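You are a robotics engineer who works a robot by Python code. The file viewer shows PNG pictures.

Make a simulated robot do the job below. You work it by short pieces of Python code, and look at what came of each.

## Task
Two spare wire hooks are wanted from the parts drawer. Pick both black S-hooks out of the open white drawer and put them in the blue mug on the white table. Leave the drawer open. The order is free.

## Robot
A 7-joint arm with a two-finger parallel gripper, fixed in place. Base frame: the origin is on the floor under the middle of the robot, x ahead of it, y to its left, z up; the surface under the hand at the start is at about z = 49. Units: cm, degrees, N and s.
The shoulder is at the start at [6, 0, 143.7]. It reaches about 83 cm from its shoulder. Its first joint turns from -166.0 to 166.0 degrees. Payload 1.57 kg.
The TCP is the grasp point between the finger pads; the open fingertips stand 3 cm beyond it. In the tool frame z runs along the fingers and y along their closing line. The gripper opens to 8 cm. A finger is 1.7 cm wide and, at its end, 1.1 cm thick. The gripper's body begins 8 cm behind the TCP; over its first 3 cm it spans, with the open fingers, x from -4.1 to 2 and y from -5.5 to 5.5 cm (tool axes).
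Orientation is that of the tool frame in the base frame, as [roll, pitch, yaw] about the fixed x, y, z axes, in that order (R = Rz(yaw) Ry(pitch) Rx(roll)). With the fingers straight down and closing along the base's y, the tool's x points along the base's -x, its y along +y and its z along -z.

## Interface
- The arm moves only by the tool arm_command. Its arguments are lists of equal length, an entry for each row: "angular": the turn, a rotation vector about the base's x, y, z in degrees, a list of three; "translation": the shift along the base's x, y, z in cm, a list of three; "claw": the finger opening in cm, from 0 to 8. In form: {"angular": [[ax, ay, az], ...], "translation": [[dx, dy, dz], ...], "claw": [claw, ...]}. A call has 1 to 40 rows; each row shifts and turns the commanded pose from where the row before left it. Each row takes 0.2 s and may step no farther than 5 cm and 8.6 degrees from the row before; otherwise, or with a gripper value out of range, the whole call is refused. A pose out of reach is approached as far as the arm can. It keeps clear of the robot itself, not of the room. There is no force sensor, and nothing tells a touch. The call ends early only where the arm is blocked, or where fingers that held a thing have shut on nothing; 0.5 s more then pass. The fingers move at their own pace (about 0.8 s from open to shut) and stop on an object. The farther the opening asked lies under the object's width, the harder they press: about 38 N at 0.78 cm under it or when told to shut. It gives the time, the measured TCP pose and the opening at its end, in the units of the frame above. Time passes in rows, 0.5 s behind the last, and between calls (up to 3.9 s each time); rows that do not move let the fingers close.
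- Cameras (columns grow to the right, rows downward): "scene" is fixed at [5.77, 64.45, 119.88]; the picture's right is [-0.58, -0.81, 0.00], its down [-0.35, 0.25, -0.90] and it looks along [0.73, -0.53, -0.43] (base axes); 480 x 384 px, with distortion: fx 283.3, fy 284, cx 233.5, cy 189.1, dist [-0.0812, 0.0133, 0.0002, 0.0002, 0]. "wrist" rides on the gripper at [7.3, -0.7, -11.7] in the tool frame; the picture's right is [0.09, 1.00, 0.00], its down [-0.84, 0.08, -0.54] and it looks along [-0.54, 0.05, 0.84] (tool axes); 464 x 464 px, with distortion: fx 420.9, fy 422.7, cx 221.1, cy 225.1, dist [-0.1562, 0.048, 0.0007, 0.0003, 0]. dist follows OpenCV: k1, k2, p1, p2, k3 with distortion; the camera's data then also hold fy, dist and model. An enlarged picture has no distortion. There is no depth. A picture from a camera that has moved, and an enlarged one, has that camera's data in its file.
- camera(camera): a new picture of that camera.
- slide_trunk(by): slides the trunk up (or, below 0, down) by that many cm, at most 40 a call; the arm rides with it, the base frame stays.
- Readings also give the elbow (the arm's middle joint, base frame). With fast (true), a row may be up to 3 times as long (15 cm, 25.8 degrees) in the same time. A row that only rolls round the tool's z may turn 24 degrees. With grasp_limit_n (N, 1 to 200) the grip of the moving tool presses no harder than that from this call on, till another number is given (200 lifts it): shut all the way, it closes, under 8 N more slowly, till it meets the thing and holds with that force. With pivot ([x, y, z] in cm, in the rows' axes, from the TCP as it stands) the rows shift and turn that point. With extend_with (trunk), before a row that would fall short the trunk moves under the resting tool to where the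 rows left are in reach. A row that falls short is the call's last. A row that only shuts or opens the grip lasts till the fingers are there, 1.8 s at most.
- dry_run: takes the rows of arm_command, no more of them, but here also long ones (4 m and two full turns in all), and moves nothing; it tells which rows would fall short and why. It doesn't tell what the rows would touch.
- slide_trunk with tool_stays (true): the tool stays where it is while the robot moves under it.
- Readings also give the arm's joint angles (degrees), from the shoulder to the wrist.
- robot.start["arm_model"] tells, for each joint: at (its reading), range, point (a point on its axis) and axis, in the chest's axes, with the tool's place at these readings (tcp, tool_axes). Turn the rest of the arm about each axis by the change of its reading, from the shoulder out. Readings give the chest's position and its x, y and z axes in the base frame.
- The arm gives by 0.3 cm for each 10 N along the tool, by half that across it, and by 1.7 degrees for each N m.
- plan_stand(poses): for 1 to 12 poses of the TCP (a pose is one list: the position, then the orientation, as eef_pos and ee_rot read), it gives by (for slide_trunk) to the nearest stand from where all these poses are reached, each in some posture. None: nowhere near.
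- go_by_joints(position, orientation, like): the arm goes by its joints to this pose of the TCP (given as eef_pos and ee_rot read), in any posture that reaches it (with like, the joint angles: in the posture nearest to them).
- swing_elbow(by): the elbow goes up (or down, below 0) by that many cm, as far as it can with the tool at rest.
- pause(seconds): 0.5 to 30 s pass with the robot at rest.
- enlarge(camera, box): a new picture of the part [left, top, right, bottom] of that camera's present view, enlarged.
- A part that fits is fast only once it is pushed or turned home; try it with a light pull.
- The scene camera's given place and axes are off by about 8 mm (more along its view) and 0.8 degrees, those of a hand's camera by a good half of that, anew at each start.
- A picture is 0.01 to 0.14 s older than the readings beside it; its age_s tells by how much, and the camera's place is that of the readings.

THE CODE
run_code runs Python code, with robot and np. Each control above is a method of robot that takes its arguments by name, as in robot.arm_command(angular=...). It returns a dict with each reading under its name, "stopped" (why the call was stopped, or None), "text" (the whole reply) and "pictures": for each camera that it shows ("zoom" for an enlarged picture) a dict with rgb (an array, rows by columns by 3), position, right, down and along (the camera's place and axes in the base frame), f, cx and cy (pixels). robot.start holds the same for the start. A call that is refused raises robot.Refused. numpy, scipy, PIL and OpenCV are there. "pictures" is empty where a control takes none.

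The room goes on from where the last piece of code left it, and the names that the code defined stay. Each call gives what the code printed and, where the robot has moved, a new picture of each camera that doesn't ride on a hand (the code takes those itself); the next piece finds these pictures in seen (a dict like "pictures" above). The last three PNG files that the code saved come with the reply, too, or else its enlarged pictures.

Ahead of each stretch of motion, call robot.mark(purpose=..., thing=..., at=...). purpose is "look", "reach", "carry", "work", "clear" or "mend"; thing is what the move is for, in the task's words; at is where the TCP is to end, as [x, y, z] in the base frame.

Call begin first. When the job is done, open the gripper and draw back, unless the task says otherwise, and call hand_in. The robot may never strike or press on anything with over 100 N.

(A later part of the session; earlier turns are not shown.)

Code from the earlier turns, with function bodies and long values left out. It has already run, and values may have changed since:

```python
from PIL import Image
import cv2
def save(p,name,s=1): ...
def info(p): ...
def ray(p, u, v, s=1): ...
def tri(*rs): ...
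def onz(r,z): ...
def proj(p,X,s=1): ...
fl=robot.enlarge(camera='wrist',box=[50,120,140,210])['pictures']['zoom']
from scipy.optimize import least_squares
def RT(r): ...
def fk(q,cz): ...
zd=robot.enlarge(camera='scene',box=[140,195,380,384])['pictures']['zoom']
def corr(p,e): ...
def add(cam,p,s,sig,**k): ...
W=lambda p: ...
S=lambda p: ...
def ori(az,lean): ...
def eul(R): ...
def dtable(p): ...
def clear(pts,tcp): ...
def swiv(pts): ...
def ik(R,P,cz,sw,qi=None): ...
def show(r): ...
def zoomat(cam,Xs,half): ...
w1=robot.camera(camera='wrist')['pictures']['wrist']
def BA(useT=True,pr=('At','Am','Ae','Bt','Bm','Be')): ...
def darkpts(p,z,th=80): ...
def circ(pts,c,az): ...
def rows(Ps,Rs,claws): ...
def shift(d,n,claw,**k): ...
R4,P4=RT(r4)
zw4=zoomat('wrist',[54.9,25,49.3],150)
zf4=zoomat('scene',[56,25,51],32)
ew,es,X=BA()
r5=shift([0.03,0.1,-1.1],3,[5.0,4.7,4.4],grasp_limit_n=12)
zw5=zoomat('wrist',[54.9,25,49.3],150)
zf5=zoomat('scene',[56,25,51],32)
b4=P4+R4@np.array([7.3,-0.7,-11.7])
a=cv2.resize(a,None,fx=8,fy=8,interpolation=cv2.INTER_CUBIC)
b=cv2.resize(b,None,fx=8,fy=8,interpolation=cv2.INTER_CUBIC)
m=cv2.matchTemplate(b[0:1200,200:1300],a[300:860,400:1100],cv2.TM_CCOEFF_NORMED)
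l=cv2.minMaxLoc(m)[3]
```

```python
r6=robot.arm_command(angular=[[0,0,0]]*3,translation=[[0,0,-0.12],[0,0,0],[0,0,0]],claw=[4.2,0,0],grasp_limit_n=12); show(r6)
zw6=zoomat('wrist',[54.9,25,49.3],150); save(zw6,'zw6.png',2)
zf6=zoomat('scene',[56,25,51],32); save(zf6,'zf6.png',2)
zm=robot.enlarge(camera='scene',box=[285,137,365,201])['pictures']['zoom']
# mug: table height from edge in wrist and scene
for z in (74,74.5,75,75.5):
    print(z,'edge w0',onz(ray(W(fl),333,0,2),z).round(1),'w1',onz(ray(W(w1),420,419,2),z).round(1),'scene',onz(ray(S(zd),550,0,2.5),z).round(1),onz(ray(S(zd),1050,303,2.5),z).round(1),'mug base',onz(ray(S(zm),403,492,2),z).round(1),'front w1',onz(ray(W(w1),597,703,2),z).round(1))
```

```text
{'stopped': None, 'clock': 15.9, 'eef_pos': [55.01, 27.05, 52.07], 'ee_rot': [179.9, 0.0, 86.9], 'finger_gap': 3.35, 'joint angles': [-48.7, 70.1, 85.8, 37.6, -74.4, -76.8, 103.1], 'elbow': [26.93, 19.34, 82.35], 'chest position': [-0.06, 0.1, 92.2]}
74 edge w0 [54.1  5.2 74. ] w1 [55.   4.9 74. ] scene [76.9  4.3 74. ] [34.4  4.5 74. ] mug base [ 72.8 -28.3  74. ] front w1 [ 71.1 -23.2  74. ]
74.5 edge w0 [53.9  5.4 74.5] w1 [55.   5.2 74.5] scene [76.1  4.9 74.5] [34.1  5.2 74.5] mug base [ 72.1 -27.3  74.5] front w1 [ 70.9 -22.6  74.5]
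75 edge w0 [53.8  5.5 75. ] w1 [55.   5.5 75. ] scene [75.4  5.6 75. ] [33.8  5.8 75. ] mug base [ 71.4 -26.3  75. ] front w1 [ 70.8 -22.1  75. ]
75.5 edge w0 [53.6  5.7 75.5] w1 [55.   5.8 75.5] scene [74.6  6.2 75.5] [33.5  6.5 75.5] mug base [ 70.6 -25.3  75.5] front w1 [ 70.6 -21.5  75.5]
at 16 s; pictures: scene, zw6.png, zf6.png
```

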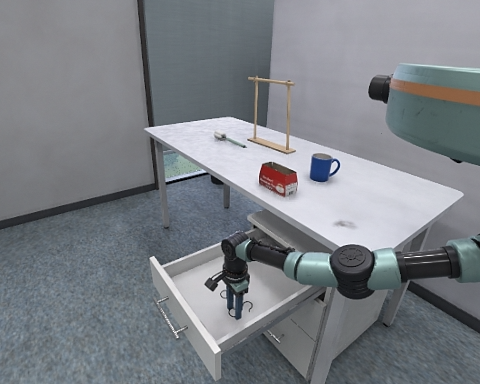

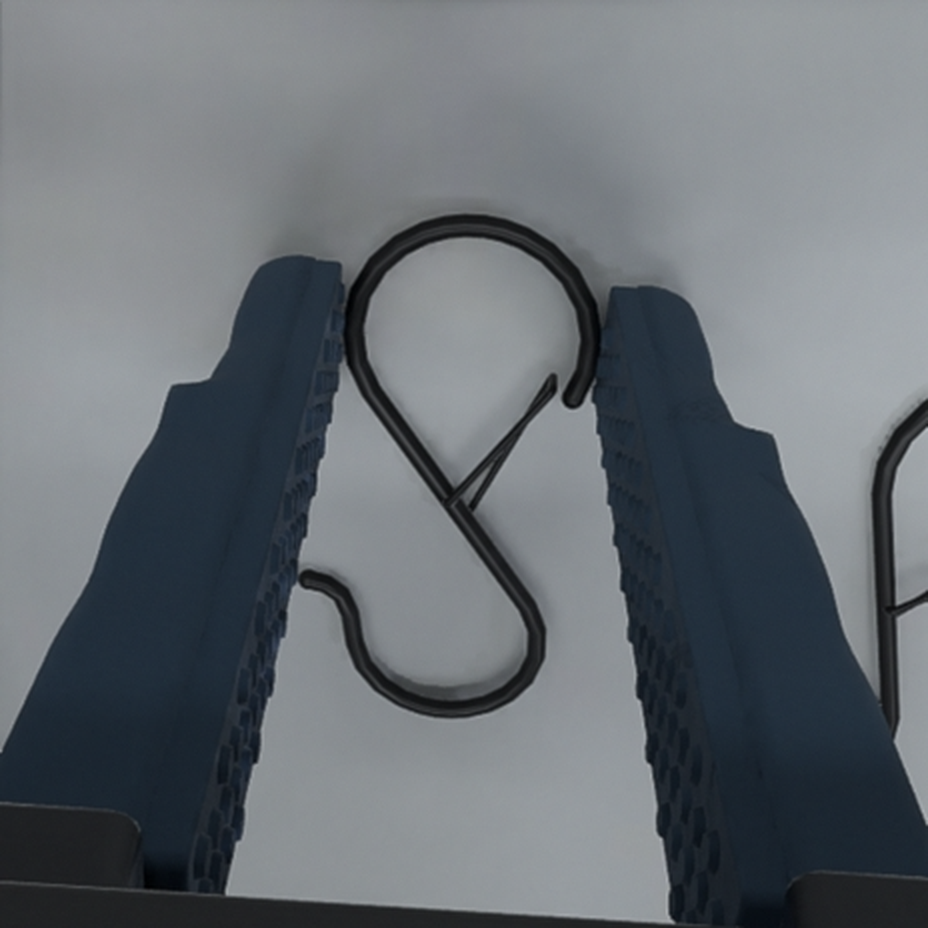

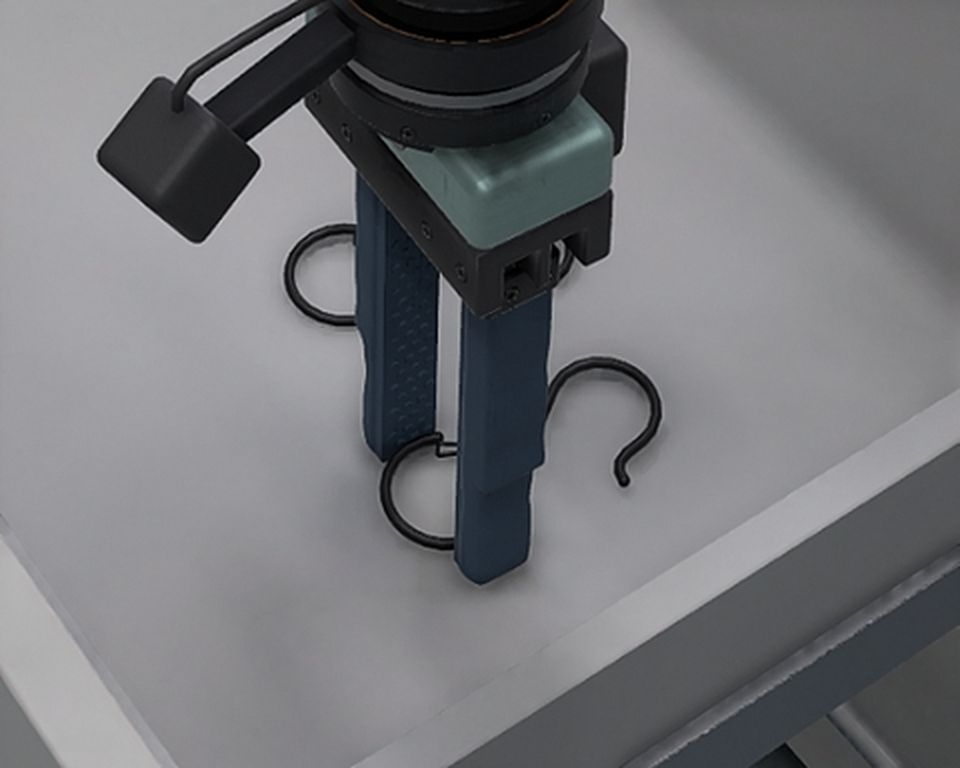

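```python
robot.mark(purpose='carry',thing='first black S-hook',at=[69.7,-26.0,87.6])
r7=robot.slide_trunk(by=30); show(r7)
R7,P7=RT(r7)
zw7=zoomat('wrist',P7+R7@np.array([-2,0,2.8]),150); save(zw7,'zw7.png',2)
zf7=zoomat('scene',P7+R7@np.array([-2,0,2.8]),32); save(zf7,'zf7.png',2)
rim=[(317,226),(340,205),(400,197),(470,204),(530,222),(567,256),(540,272),(480,279),(410,273),(350,255)]
base=[(288,483),(310,512),(360,531),(430,539),(480,533),(512,516)]
def fm(x,zt=74.8):
    r=[np.linalg.norm(onz(ray(S(zm),*uv,2),x[2])[:2]-x[:2])-x[3] for uv in rim]
    r+=[np.linalg.norm(onz(ray(S(zm),*uv,2),zt+.2)[:2]-x[:2])-x[3]+.05 for uv in base]
    return r
s=least_squares(fm,[71.5,-26.7,84,4]);print(s.x.round(2),s.fun.round(2))
print('box top corner',tri(ray(W(w1),595,650,2),ray(S(zm),135,425,2)),tri(ray(W(w1),604,598,2),ray(S(zm),15,459,2)))
print('rack base end',onz(ray(S(zm),130,188,2),74.8),onz(ray(S(zm),22,216,2),74.8))
```

```text
{'stopped': None, 'clock': 20.2, 'eef_pos': [54.92, 27.07, 81.87], 'ee_rot': [179.9, 0.0, 86.9], 'finger_gap': 3.35, 'joint angles': [-48.9, 70.4, 87.4, 37.9, -75.7, -76.2, 102.9], 'elbow': [26.98, 19.14, 111.71], 'chest position': [0.14, 0.12, 122.11]}
[ 71.47 -26.2   84.23   4.04] [-0.06  0.03  0.16  0.08 -0.08  0.03  0.01  0.07  0.13  0.   -0.27  0.03
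  0.11  0.01 -0.11 -0.12]
box top corner (array([67.26, -7.3 , 83.12]), [0.0, 0.0]) (array([67.17, -2.36, 83.24]), [0.09, 0.09])
rack base end [100.44771331 -43.74268849  74.8       ] [100.25272371 -36.92695577  74.8       ]
at 20 s; pictures: scene, zw7.png, zf7.png
```

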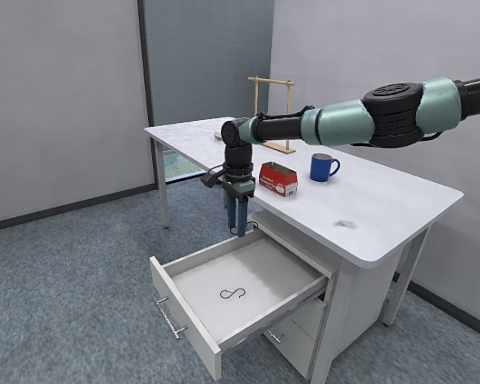

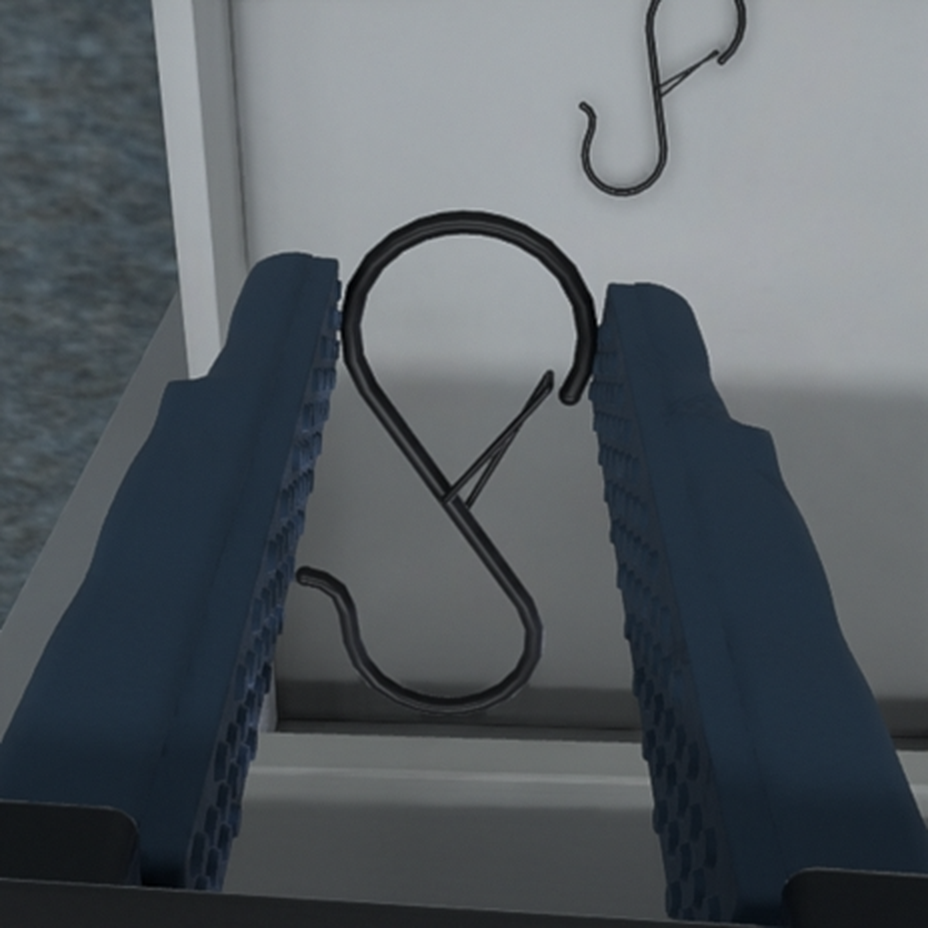

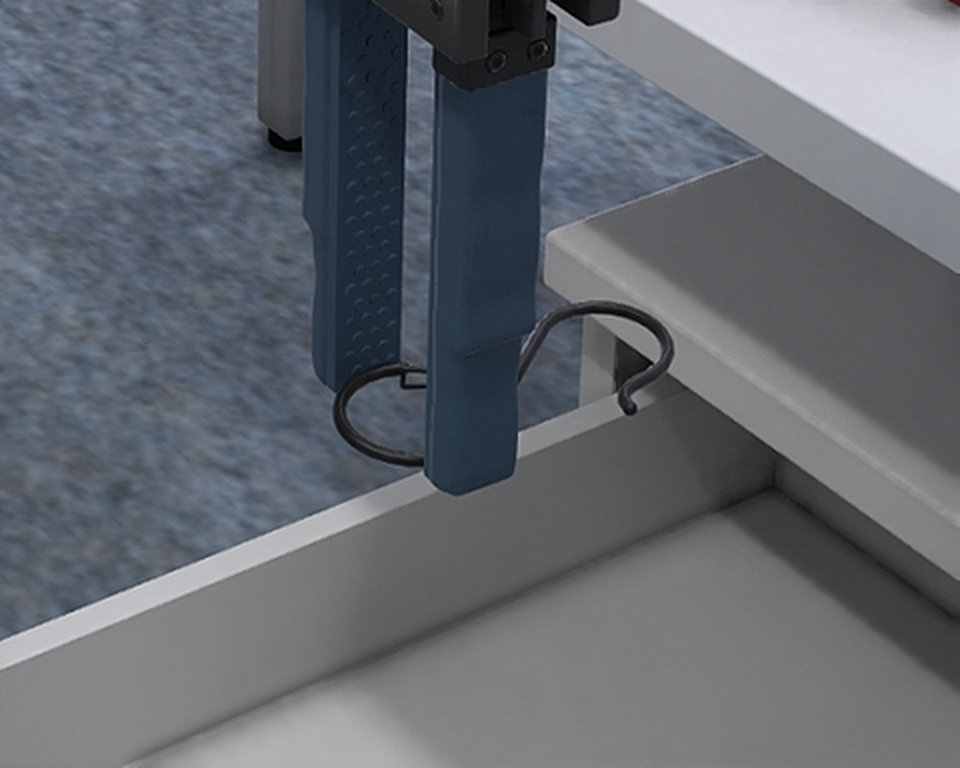

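```python
GT=np.array([0,0,2.8])
def bez(C,t):
    C=[np.array(c,float) for c in C]
    while len(C)>1: C=[a*(1-t)+b*t for a,b in zip(C,C[1:])]
    return C[0]
def ease(n):
    v=np.minimum(1,np.minimum(np.arange(1,n+1),np.arange(n,0,-1))/4.);return np.r_[0,np.cumsum(v)/v.sum()]
def arc(C,a0,a1,n):
    ts=ease(n);Rs=[ori(a0[0]+(a1[0]-a0[0])*t,a0[1]+(a1[1]-a0[1])*t) for t in ts]
    Ps=[bez(C,t)-R@GT for t,R in zip(ts,Rs)];return Ps,Rs
def check(Ps,Rs,cz,q,sw=80,k=3):
    for i in list(range(0,len(Ps)-1,k))+[len(Ps)-1]:
        q,c,pts,cl=ik(Rs[i],Ps[i],cz,sw,qi=q)
        print(i,(Ps[i]+Rs[i]@GT).round(1),q.round(0),round(c,3),round(cl,1))
MUG=np.array([71.47,-26.3,84.23])
G0=np.array([54.95,27.1,81.9-2.8]);G1=MUG+[0.8,-0.15,9.3]
Ps,Rs=arc([G0,[62,22,97],[74,-5,99],G1],(87,0),(-10,70),24)
rw=rows(Ps,Rs,[0]*24)
print(np.linalg.norm(rw['translation'],axis=1).max(),np.linalg.norm(rw['angular'],axis=1).max())
check(Ps,Rs,122.15,r7['joint angles'])
print(robot.dry_run(**rw)['text'])
```

```text
3.111044604612894 5.695673204548522
0 [55.  27.1 79.1] [-49.  70.  86.  38. -75. -77. 103.] 0.0 22.4
3 [56.5 25.7 82.7] [-50.  73.  87.  49. -70. -80. 100.] 0.0 22.9
6 [60.  21.1 88.5] [-48.  76.  87.  63. -62. -85.  98.] 0.0 23.5
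9 [63.5 14.5 92.6] [-44.  78.  86.  73. -53. -86.  98.] 0.0 24.1
12 [66.9  6.5 95.1] [-37.  78.  87.  80. -43. -85.  98.] 0.0 25.1
15 [69.7 -2.6 96.1] [-30.  76.  89.  82. -32. -80.  99.] 0.0 25.0
18 [ 71.7 -12.2  95.9] [-23.  73.  92.  81. -19. -72.  98.] 0.0 23.3
21 [ 72.4 -21.8  94.6] [-15.  69.  95.  76.  -4. -59.  94.] 0.0 20.3
24 [ 72.3 -26.4  93.5] [-11.  66.  96.  71.   5. -52.  90.] 0.0 18.4
every row is in reach
at 20 s; pictures: scene
```

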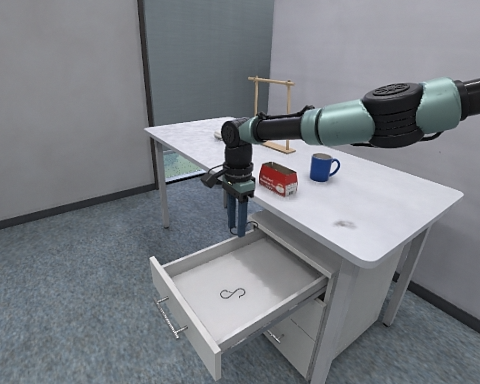

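```python
r8=robot.arm_command(**rw); show(r8)
R8,P8=RT(r8)
w8=robot.camera(camera='wrist')['pictures']['wrist']
zw8=zoomat('wrist',P8+R8@np.array([-4,0,2.8]),150); save(zw8,'zw8.png',2)
zf8=zoomat('scene',MUG+[0,0,2],32); save(zf8,'zf8.png',2)
```

```text
{'stopped': None, 'clock': 25.5, 'eef_pos': [69.65, -25.87, 94.57], 'ee_rot': [-179.4, -70.0, -10.5], 'finger_gap': 3.35, 'joint angles': [-9.1, 76.5, 109.9, 71.6, -0.8, -52.4, 76.3], 'elbow': [34.93, 1.84, 114.16], 'chest position': [0.14, 0.11, 122.13]}
at 25 s; pictures: scene, zw8.png, zf8.png
```

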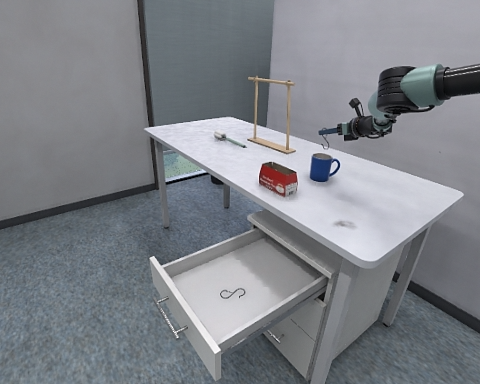

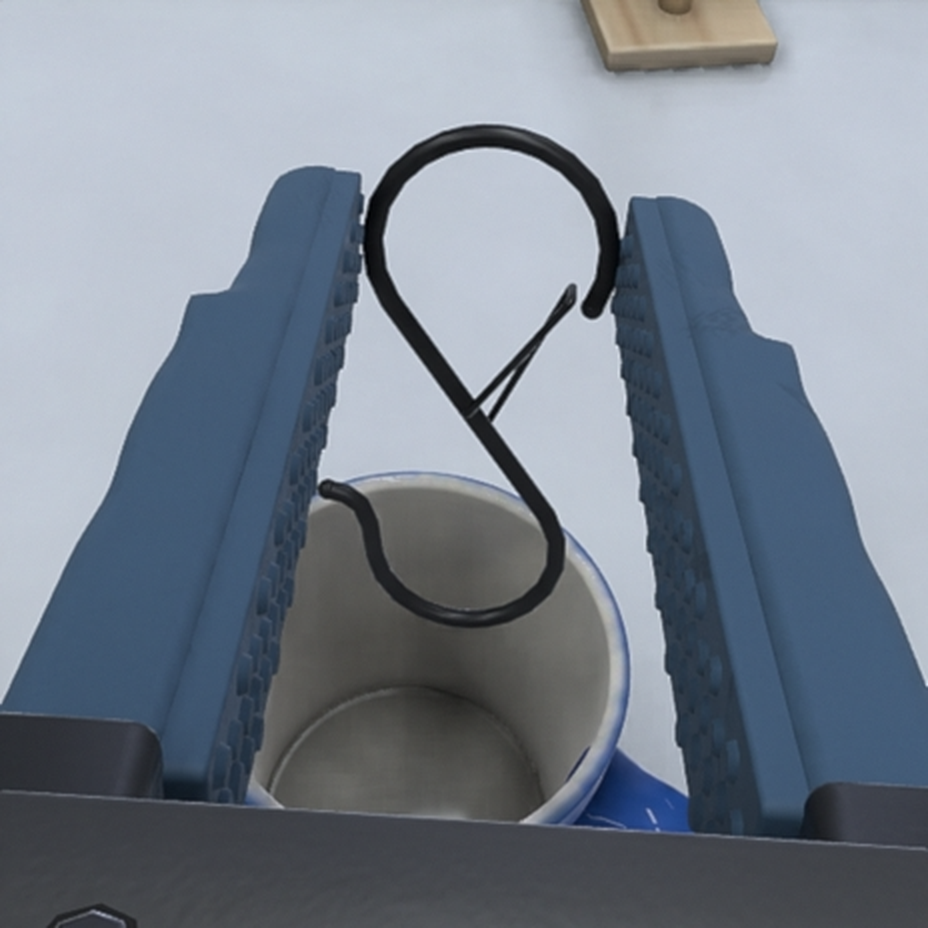

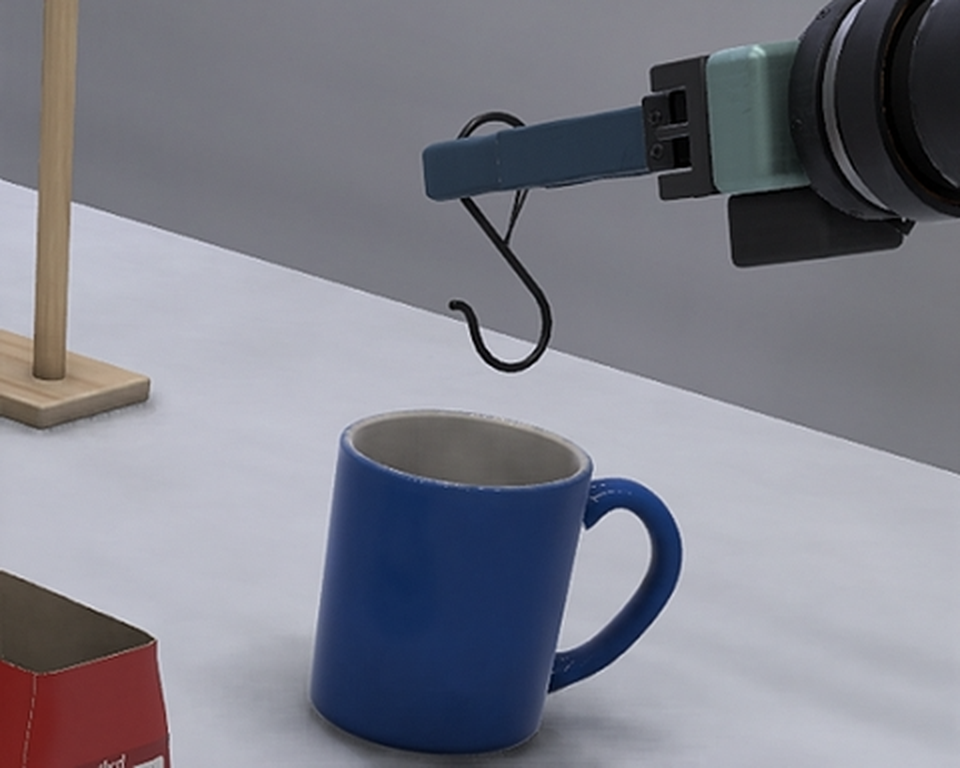

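```python
rimw=[(350,479),(410,471),(470,478),(575,545),(612,595),(630,665),(620,740),(580,815),(250,805)]
def fm2(x):
    r=[np.linalg.norm(onz(ray(S(zm),*uv,2),x[2])[:2]-x[:2])-x[3] for uv in rim]
    r+=[2*(np.linalg.norm(onz(ray(W(zw8),*uv,2),x[2])[:2]-x[:2])-x[3]) for uv in rimw[:7]]
    return r
s=least_squares(fm2,[71.5,-26.7,84,4]);print(s.x.round(2),s.fun.round(2))
print('hook tip',tri(ray(W(zw8),328,488,2),ray(S(zf8),454,304,2)),'expected',(P8+R8@(R4.T@(X['At']-np.array([54.95,27.1,52.03])))).round(2))
print('hook bottom',tri(ray(W(zw8),470,617,2),ray(S(zf8),511,367,2)),'G',P8+R8@GT)
```

```text
[ 70.43 -25.16  84.69   4.01] [ 0.16  0.23  0.25  0.04 -0.25 -0.23 -0.21 -0.04  0.14  0.14 -0.24 -0.13
 -0.02 -0.09  0.07  0.12  0.17]
hook tip (array([ 70.95, -23.93,  89.58]), [0.13, 0.13]) expected [ 71.24 -24.05  89.62]
hook bottom (array([ 69.81, -25.99,  87.43]), [0.22, 0.22]) G [ 72.24228214 -26.32063076  93.61239611]
at 25 s; pictures: none, as the robot has not moved
```

```python
MUG=np.array([70.6,-25.3,84.6])
robot.mark(purpose='carry',thing='first black S-hook',at=[68.85,-25.1,87.4])
r9=shift([-0.8,0.75,-7.1],6,0); show(r9)
R9,P9=RT(r9)
zw9=zoomat('wrist',P9+R9@np.array([-3,0,2.8]),170); save(zw9,'zw9.png',2)
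zf9=zoomat('scene',MUG+[0,0,0],32); save(zf9,'zf9.png',2)
```

```text
{'stopped': None, 'clock': 27.0, 'eef_pos': [68.81, -25.22, 87.28], 'ee_rot': [-179.5, -70.0, -10.5], 'finger_gap': 3.35, 'joint angles': [-6.7, 68.0, 111.8, 62.6, 9.2, -48.9, 69.1], 'elbow': [33.5, 0.49, 109.95], 'chest position': [0.14, 0.11, 122.13]}
at 27 s; pictures: scene, zw9.png, zf9.png
```

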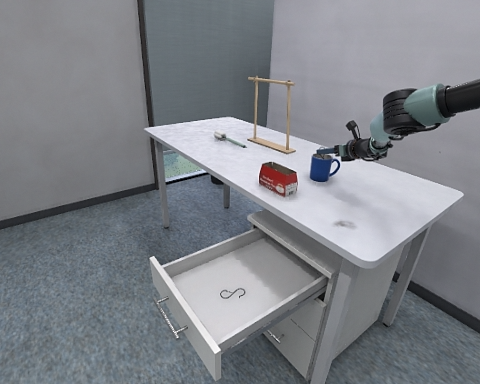

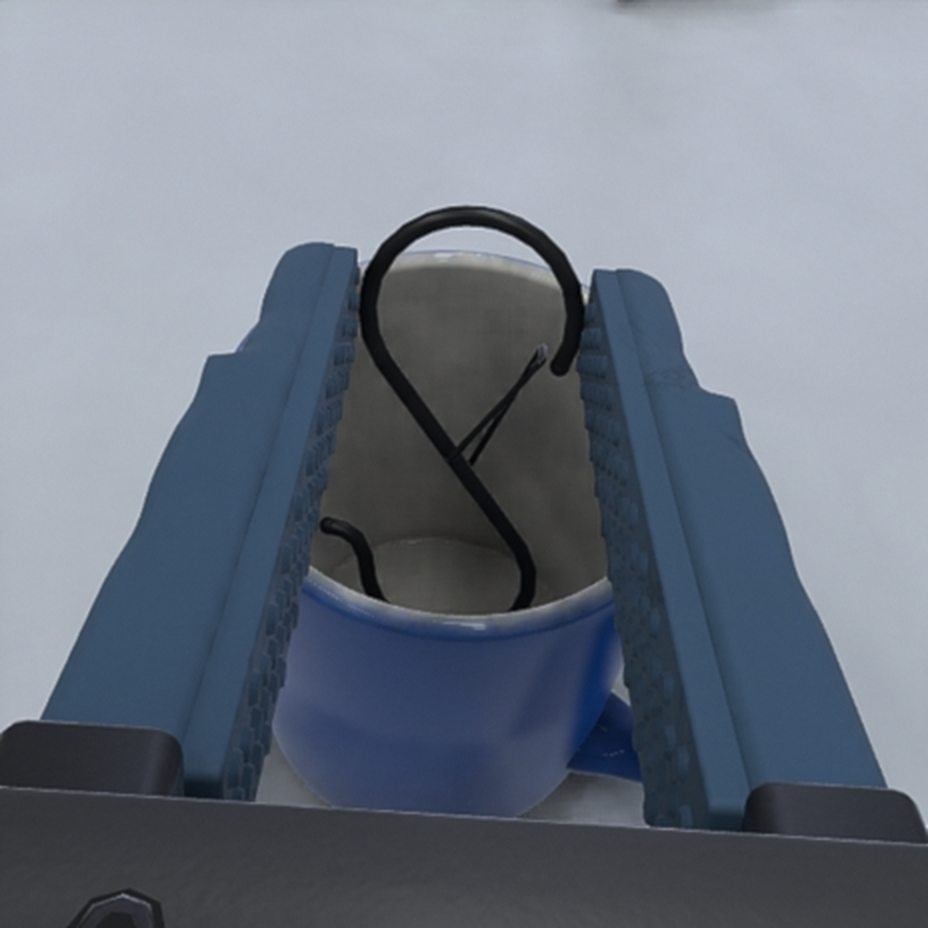

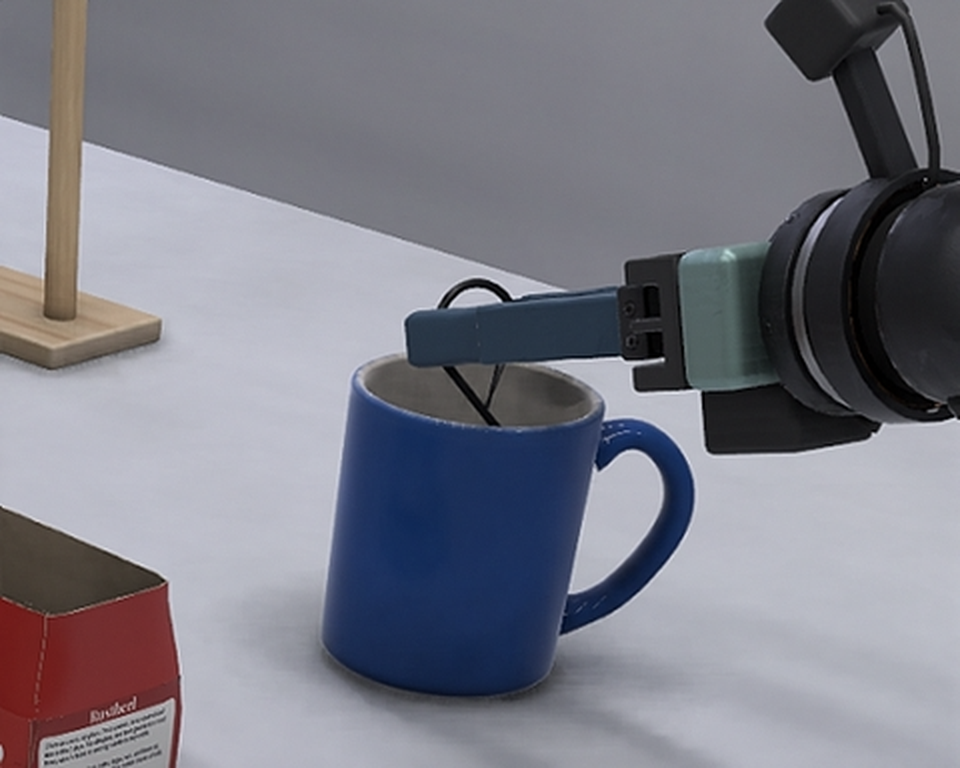

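```python
robot.mark(purpose='clear',thing='first black S-hook',at=[68.8,-25.2,95.3])
r10=robot.arm_command(angular=[[0,0,0]]*7,translation=[[0,0,0]]*3+[[0,0,1],[0,0,2.5],[0,0,3],[0,0,1.5]],claw=[5.2]*7); show(r10)
R10,P10=RT(r10)
zw10=zoomat('wrist',MUG+[0,0,-3],90); save(zw10,'zw10.png',2)
zf10=zoomat('scene',MUG+[0,0,0],32); save(zf10,'zf10.png',2)
for az in (46,51,56):
    for lean in (12,14,16):
        R=ori(az,lean);P=np.array([62.4,25.07,49.03])-R@np.array([-.55,0,3]);w=P-R[:,2]*22.5
        h=np.hypot(w[0]-6,w[1]-.1)
        cz=w[2]+np.sqrt(59**2-h*h)
        o=[ik(R,P,cz,sw,qi=[-39,75,sw,36,-73,-65,127]) for sw in (60,80,100)]
        print(az,lean,'cz',round(cz,1),'clear',[round(k[3],1) for k in o],o[2][0].round(0),round(o[2][1],3))
```

```text
{'stopped': None, 'clock': 29.0, 'eef_pos': [68.83, -25.27, 95.39], 'ee_rot': [-179.5, -69.9, -10.4], 'finger_gap': 5.14, 'joint angles': [-11.6, 77.6, 110.0, 76.3, -1.3, -54.4, 76.8], 'elbow': [34.92, 3.1, 114.57], 'chest position': [0.03, 0.09, 122.22]}
46 12 cz 88.2 clear [np.float64(4.6), np.float64(6.1), np.float64(7.2)] [-40.  80. 104.  35. -86. -65. 135.] 0.0
46 14 cz 90.9 clear [np.float64(5.1), np.float64(6.9), np.float64(8.2)] [-40.  77. 105.  35. -84. -61. 133.] 0.0
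46 16 cz 93.1 clear [np.float64(5.4), np.float64(7.2), np.float64(8.7)] [-40.  75. 105.  35. -81. -58. 131.] 0.0
51 12 cz 87.4 clear [np.float64(4.2), np.float64(5.7), np.float64(6.8)] [-39.  81. 103.  35. -86. -67. 130.] 0.0
51 14 cz 90.1 clear [np.float64(4.8), np.float64(6.5), np.float64(7.7)] [-39.  78. 104.  35. -83. -63. 128.] 0.0
51 16 cz 92.3 clear [np.float64(5.0), np.float64(6.8), np.float64(8.3)] [-39.  75. 105.  35. -80. -59. 125.] 0.0
56 12 cz 86.4 clear [np.float64(3.9), np.float64(5.3), np.float64(6.3)] [-39.  82. 103.  35. -86. -68. 124.] 0.0
56 14 cz 89.2 clear [np.float64(4.5), np.float64(6.0), np.float64(7.2)] [-39.  79. 104.  35. -83. -65. 122.] 0.0
56 16 cz 91.4 clear [np.float64(4.7), np.float64(6.5), np.float64(7.9)] [-38.  76. 105.  35. -79. -62. 120.] 0.0
at 29 s; pictures: scene, zw10.png, zf10.png
```

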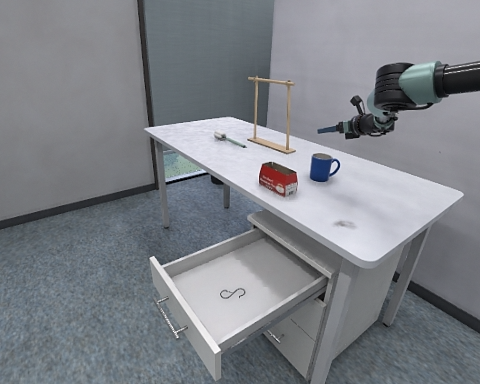

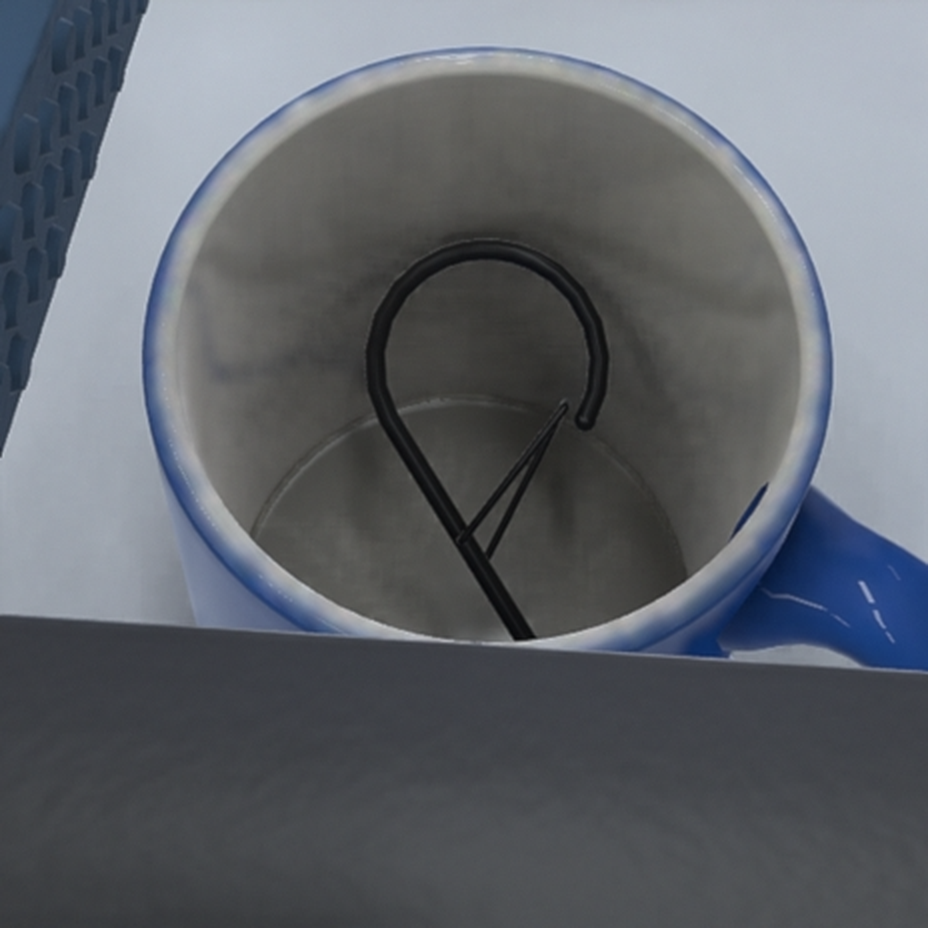

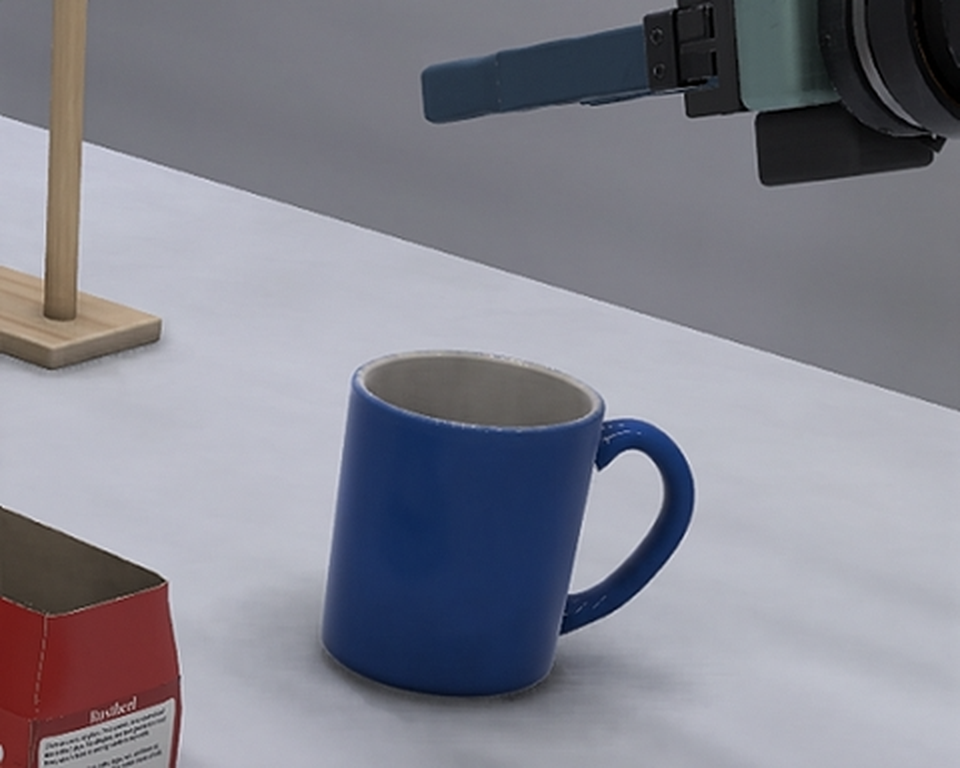

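```python
RB=ori(58,12); CB=np.array([62.4,25.07])
PB=np.r_[CB,0]-RB@np.array([-.45,0,2.85]); PB[2]=49.03-(RB@np.array([-.8,0,3]))[2]; print(PB)
Ga=P10+R10@GT; Gb=PB+RB@GT+[0,0,36+2.5]
Ps,Rs=arc([Ga,[73,-8,97],[67,14,96],Gb],(-10,70),(58,12),20)
rw=rows(Ps,Rs,[5.2]*20)
print(np.linalg.norm(rw['translation'],axis=1).max(),np.linalg.norm(rw['angular'],axis=1).max())
check(Ps,Rs,122.2,r10['joint angles'],sw=90)
t=robot.dry_run(**rw)['text'];print(t)
if t.startswith('every'):
    robot.mark(purpose='reach',thing='second black S-hook',at=PB.round(1).tolist())
    r11=robot.arm_command(**rw); show(r11)
    R,P,pts=fk(np.array(r11['joint angles']),r11['chest position'][2]-36); print(P,swiv(pts),clear(pts,P))
```

```text
[62.3192499  24.94077282 52.13077215]
3.2316907929102894 5.256939226042132
0 [ 71.4 -25.7  94.4] [-13.  73. 104.  76.   1. -54.  83.] 0.0 19.3
3 [ 71.7 -20.9  95. ] [-18.  75. 103.  80.  -8. -59.  88.] 0.0 20.7
6 [ 71.3 -11.   95.7] [-26.  80. 100.  85. -24. -66.  94.] 0.0 23.1
9 [69.9 -1.  95.4] [-34.  82.  97.  84. -39. -71.  98.] 0.0 24.3
12 [67.8  8.5 94.3] [-41.  84.  95.  79. -51. -74. 103.] 0.0 24.4
15 [65.5 17.2 92. ] [-45.  84.  94.  67. -63. -75. 109.] 0.0 24.5
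18 [63.2 23.9 88.9] [-43.  82.  94.  47. -73. -75. 118.] 0.0 25.5
20 [62.6 25.4 87.9] [-41.  81.  93.  39. -76. -75. 121.] 0.0 25.8
every row is in reach
{'stopped': None, 'clock': 33.6, 'eef_pos': [62.19, 24.89, 90.55], 'ee_rot': [179.9, -12.2, 57.8], 'finger_gap': 5.14, 'joint angles': [-41.5, 80.0, 91.2, 39.6, -74.1, -74.8, 121.3], 'elbow': [30.19, 17.31, 117.33], 'chest position': [-0.09, -0.02, 122.51]}
[62.31769308 24.96733967 54.56218373] 87.72721986093735 6.965035048779354
at 34 s; pictures: scene
```

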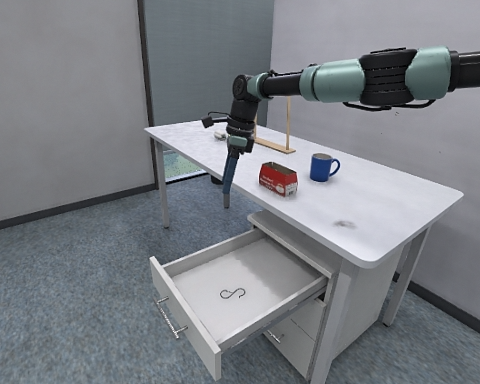

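```python
r12=robot.slide_trunk(by=-36.3); show(r12)
R12,P12=RT(r12)
zw12=zoomat('wrist',[61.6,23.3,49.3],150); save(zw12,'zw12.png',2)
zf12=zoomat('scene',[62,24,51],32); save(zf12,'zf12.png',2)
print((R12.T@(zw12['position']-P12)).round(3), fk(np.array(r12['joint angles']),r12['chest position'][2])[1])
print(proj(W(zw12),[X[n] for n in ('Bt','Bm','Be')],2).round(0))
g=r12['finger_gap']/2
print(proj(W(zw12),[P12+R12@np.array(t) for t in ([.8,g,3],[-.8,g,3],[.8,-g,3],[-.8,-g,3])],2))
print(circ(darkpts(W(zw12),49.24,60),CB,66))
```

```text
{'stopped': None, 'clock': 39.9, 'eef_pos': [62.2, 25.24, 54.45], 'ee_rot': [179.9, -12.2, 57.8], 'finger_gap': 5.14, 'joint angles': [-41.4, 80.7, 92.7, 39.5, -75.7, -74.4, 121.2], 'elbow': [30.41, 17.33, 81.01], 'chest position': [-0.05, -0.06, 86.24]}
[  7.143  -0.57  -11.644] [62.35506305 24.95899378 54.43877829]
[[348. 602.]
 [476. 504.]
 [563. 382.]]
[[652.20452797 292.68372277]
 [631.7819562  403.098939  ]
 [253.49816711 256.83869433]
 [253.27510023 370.73000039]]
(array([62.26, 25.12,  1.56]), np.float64(0.27))
at 40 s; pictures: scene, zw12.png, zf12.png
```

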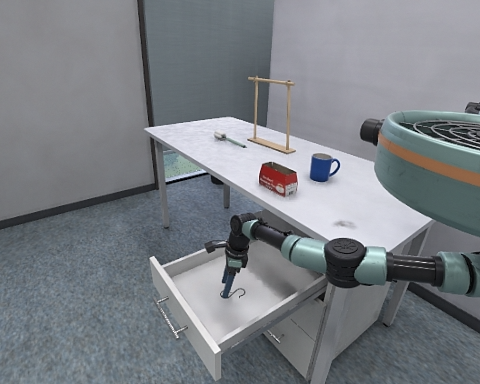

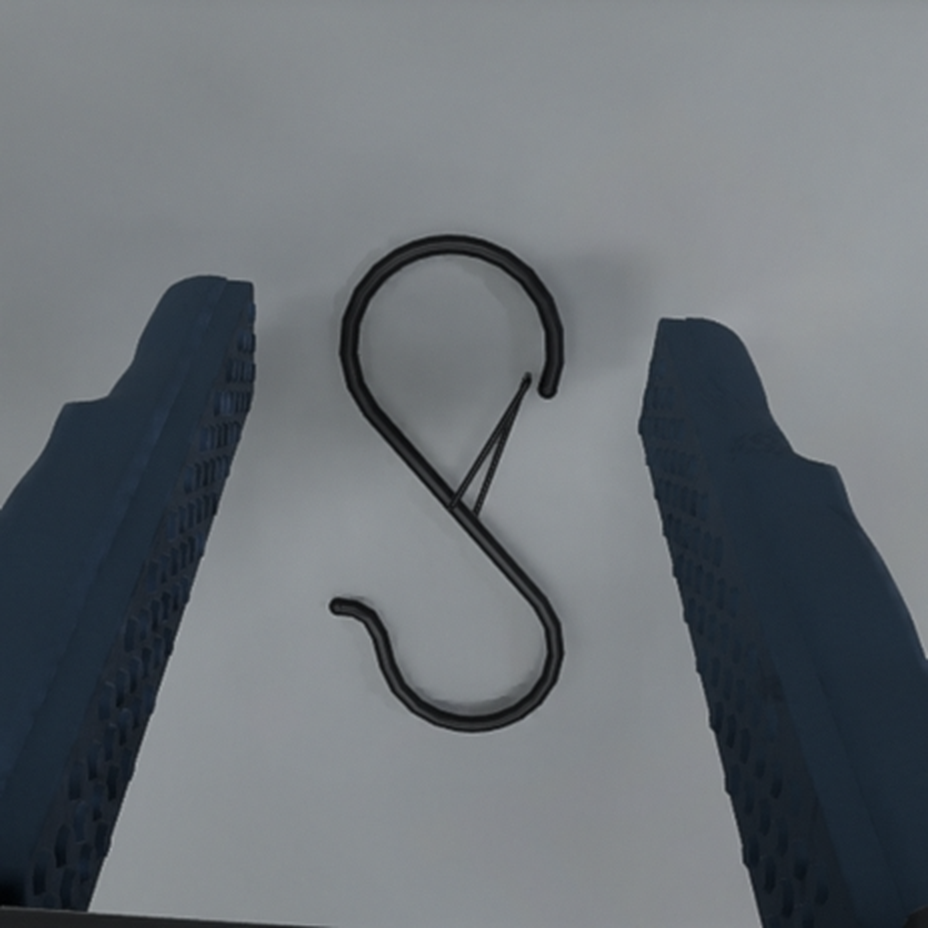

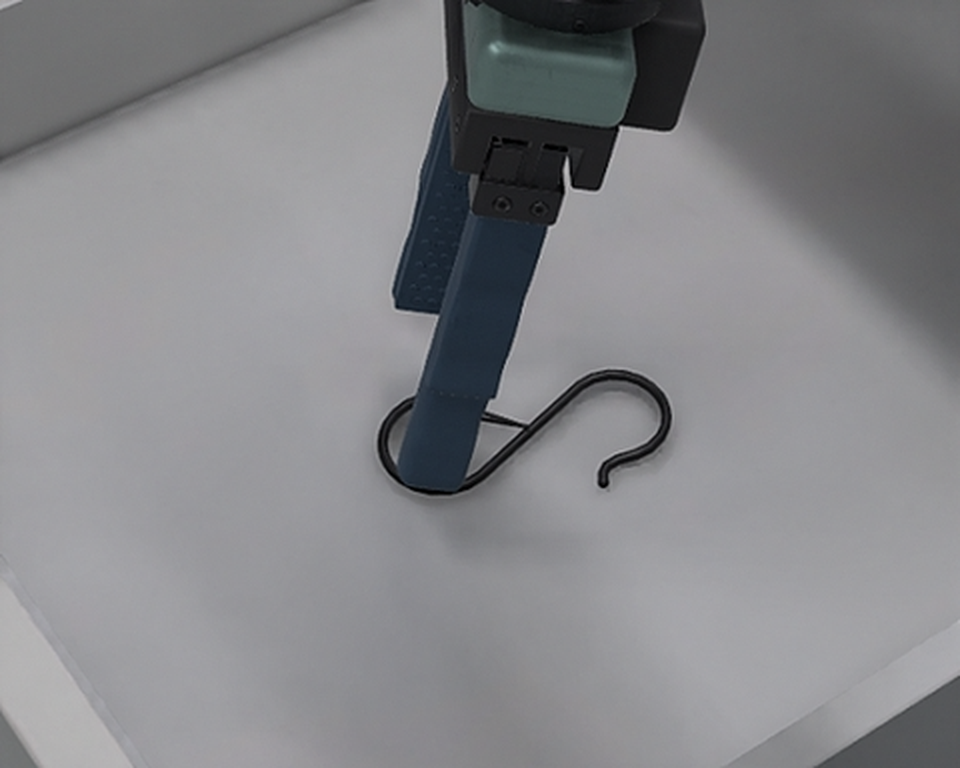

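```python
bt=tri(ray(W(zw12),338,606,2),ray(S(zf12),604,483,2));bm=tri(ray(W(zw12),465,511,2),ray(S(zf12),530,428,2));rn=tri(ray(W(zw12),659,318,2),ray(S(zf12),395,309,2))
print(bt,bm,rn)
zn=rn[0][2]
cs=[onz(ray(W(zw12),659,318,2),zn),onz(ray(W(zw12),253,281,2),zn),onz(ray(W(zw12),638,430,2),zn-.33)]
print(np.round(cs,2))
c=circ(darkpts(W(zw12),bm[0][2],60),CB,66)[0];print(c)
h=np.array([np.cos(np.radians(58)),np.sin(np.radians(58))]);n=np.array([h[1],-h[0]])
mid=(cs[0]+cs[1])[:2]/2
print('along from front corner',(c[:2]-mid)@h,'from rear corner',(c[:2]-cs[2][:2])@h,'across',(c[:2]-mid)@n,'drop',zn-.33-bt[0][2]+.05)
```

```text
(array([58.71, 22.23, 49.3 ]), [0.01, 0.01]) (array([61.31, 22.83, 49.47]), [0.05, 0.05]) (array([65.08, 24.82, 51.9 ]), [0.05, 0.05])
[[65.06 24.78 51.9 ]
 [60.67 27.56 51.9 ]
 [64.22 23.43 51.57]]
[62.28 25.16  1.54]
along from front corner -1.1658427963855287 from rear corner 0.44392813569996925 across 0.0369079719750056 drop 2.320000000000003
at 40 s; pictures: none, as the robot has not moved
```

```python
r13=shift([0.07,0.05,-2.37],4,[5.1,4.7,4.4,4.4]); show(r13)
zw13=zoomat('wrist',[61.6,23.3,49.3],150); save(zw13,'zw13.png',2)
zf13=zoomat('scene',[62,24,51],32); save(zf13,'zf13.png',2)
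```

```text
{'stopped': None, 'clock': 41.0, 'eef_pos': [62.31, 25.05, 52.14], 'ee_rot': [179.9, -12.2, 57.9], 'finger_gap': 4.55, 'joint angles': [-39.2, 78.4, 92.5, 34.8, -75.0, -72.2, 123.2], 'elbow': [30.72, 16.0, 79.75], 'chest position': [-0.07, -0.07, 86.25]}
at 41 s; pictures: scene, zw13.png, zf13.png
```

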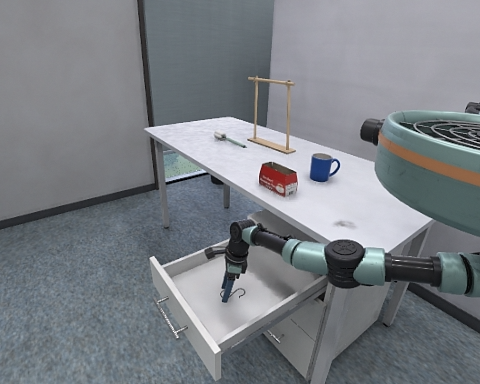

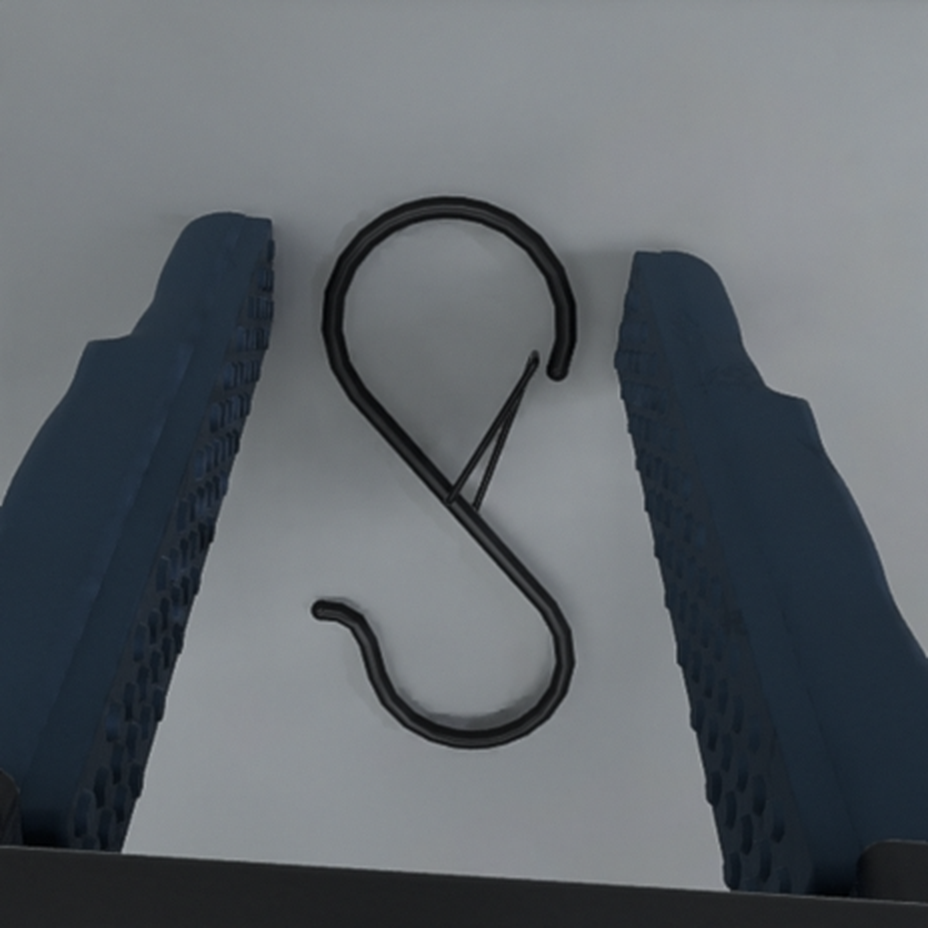

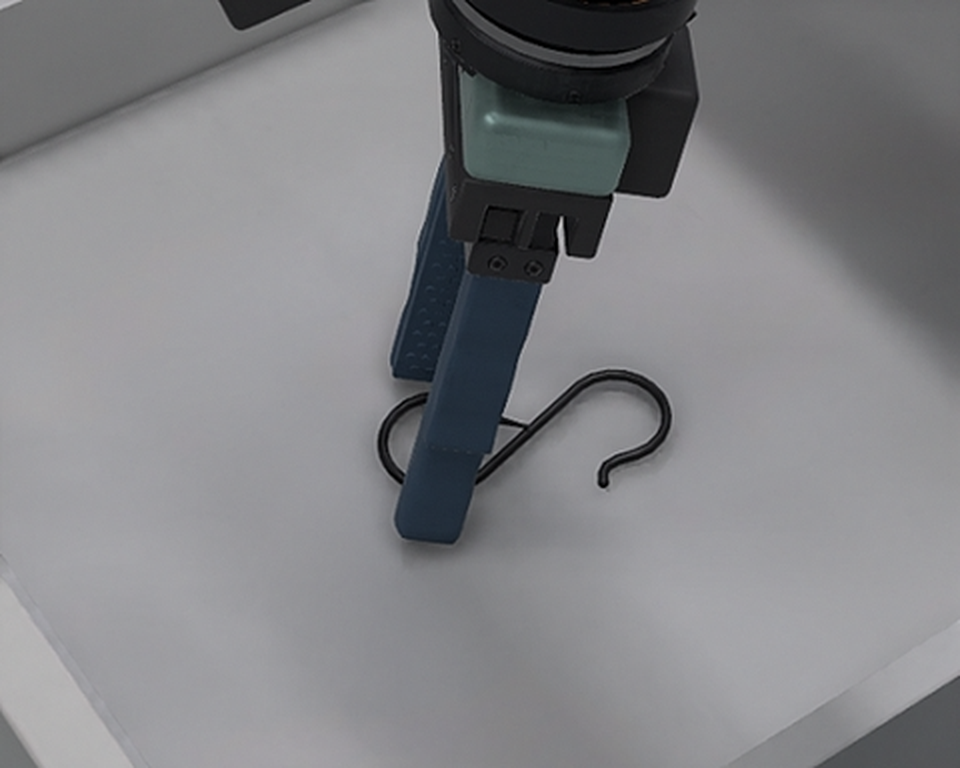

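```python
print(tri(ray(W(zw13),321,610,2),ray(S(zf13),604,483,2)),tri(ray(W(zw13),635,252,2),ray(S(zf13),392,377,2)))
r14=robot.arm_command(angular=[[0,0,0]]*3,translation=[[0,0,-0.08],[0,0,0],[0,0,0]],claw=[4.2,0,0],grasp_limit_n=12); show(r14)
zw14=zoomat('wrist',[61.6,23.3,49.3],150); save(zw14,'zw14.png',2)
zf14=zoomat('scene',[62,24,51],32); save(zf14,'zf14.png',2)
```

```text
(array([58.71, 22.25, 49.3 ]), [0.01, 0.01]) (array([64.94, 25.04, 49.6 ]), [0.03, 0.03])
{'stopped': None, 'clock': 42.4, 'eef_pos': [62.44, 25.01, 52.14], 'ee_rot': [-180.0, -11.9, 57.8], 'finger_gap': 3.36, 'joint angles': [-38.3, 78.3, 92.1, 33.1, -75.3, -72.3, 124.2], 'elbow': [30.62, 16.0, 79.83], 'chest position': [-0.09, -0.08, 86.24]}
at 42 s; pictures: scene, zw14.png, zf14.png
```

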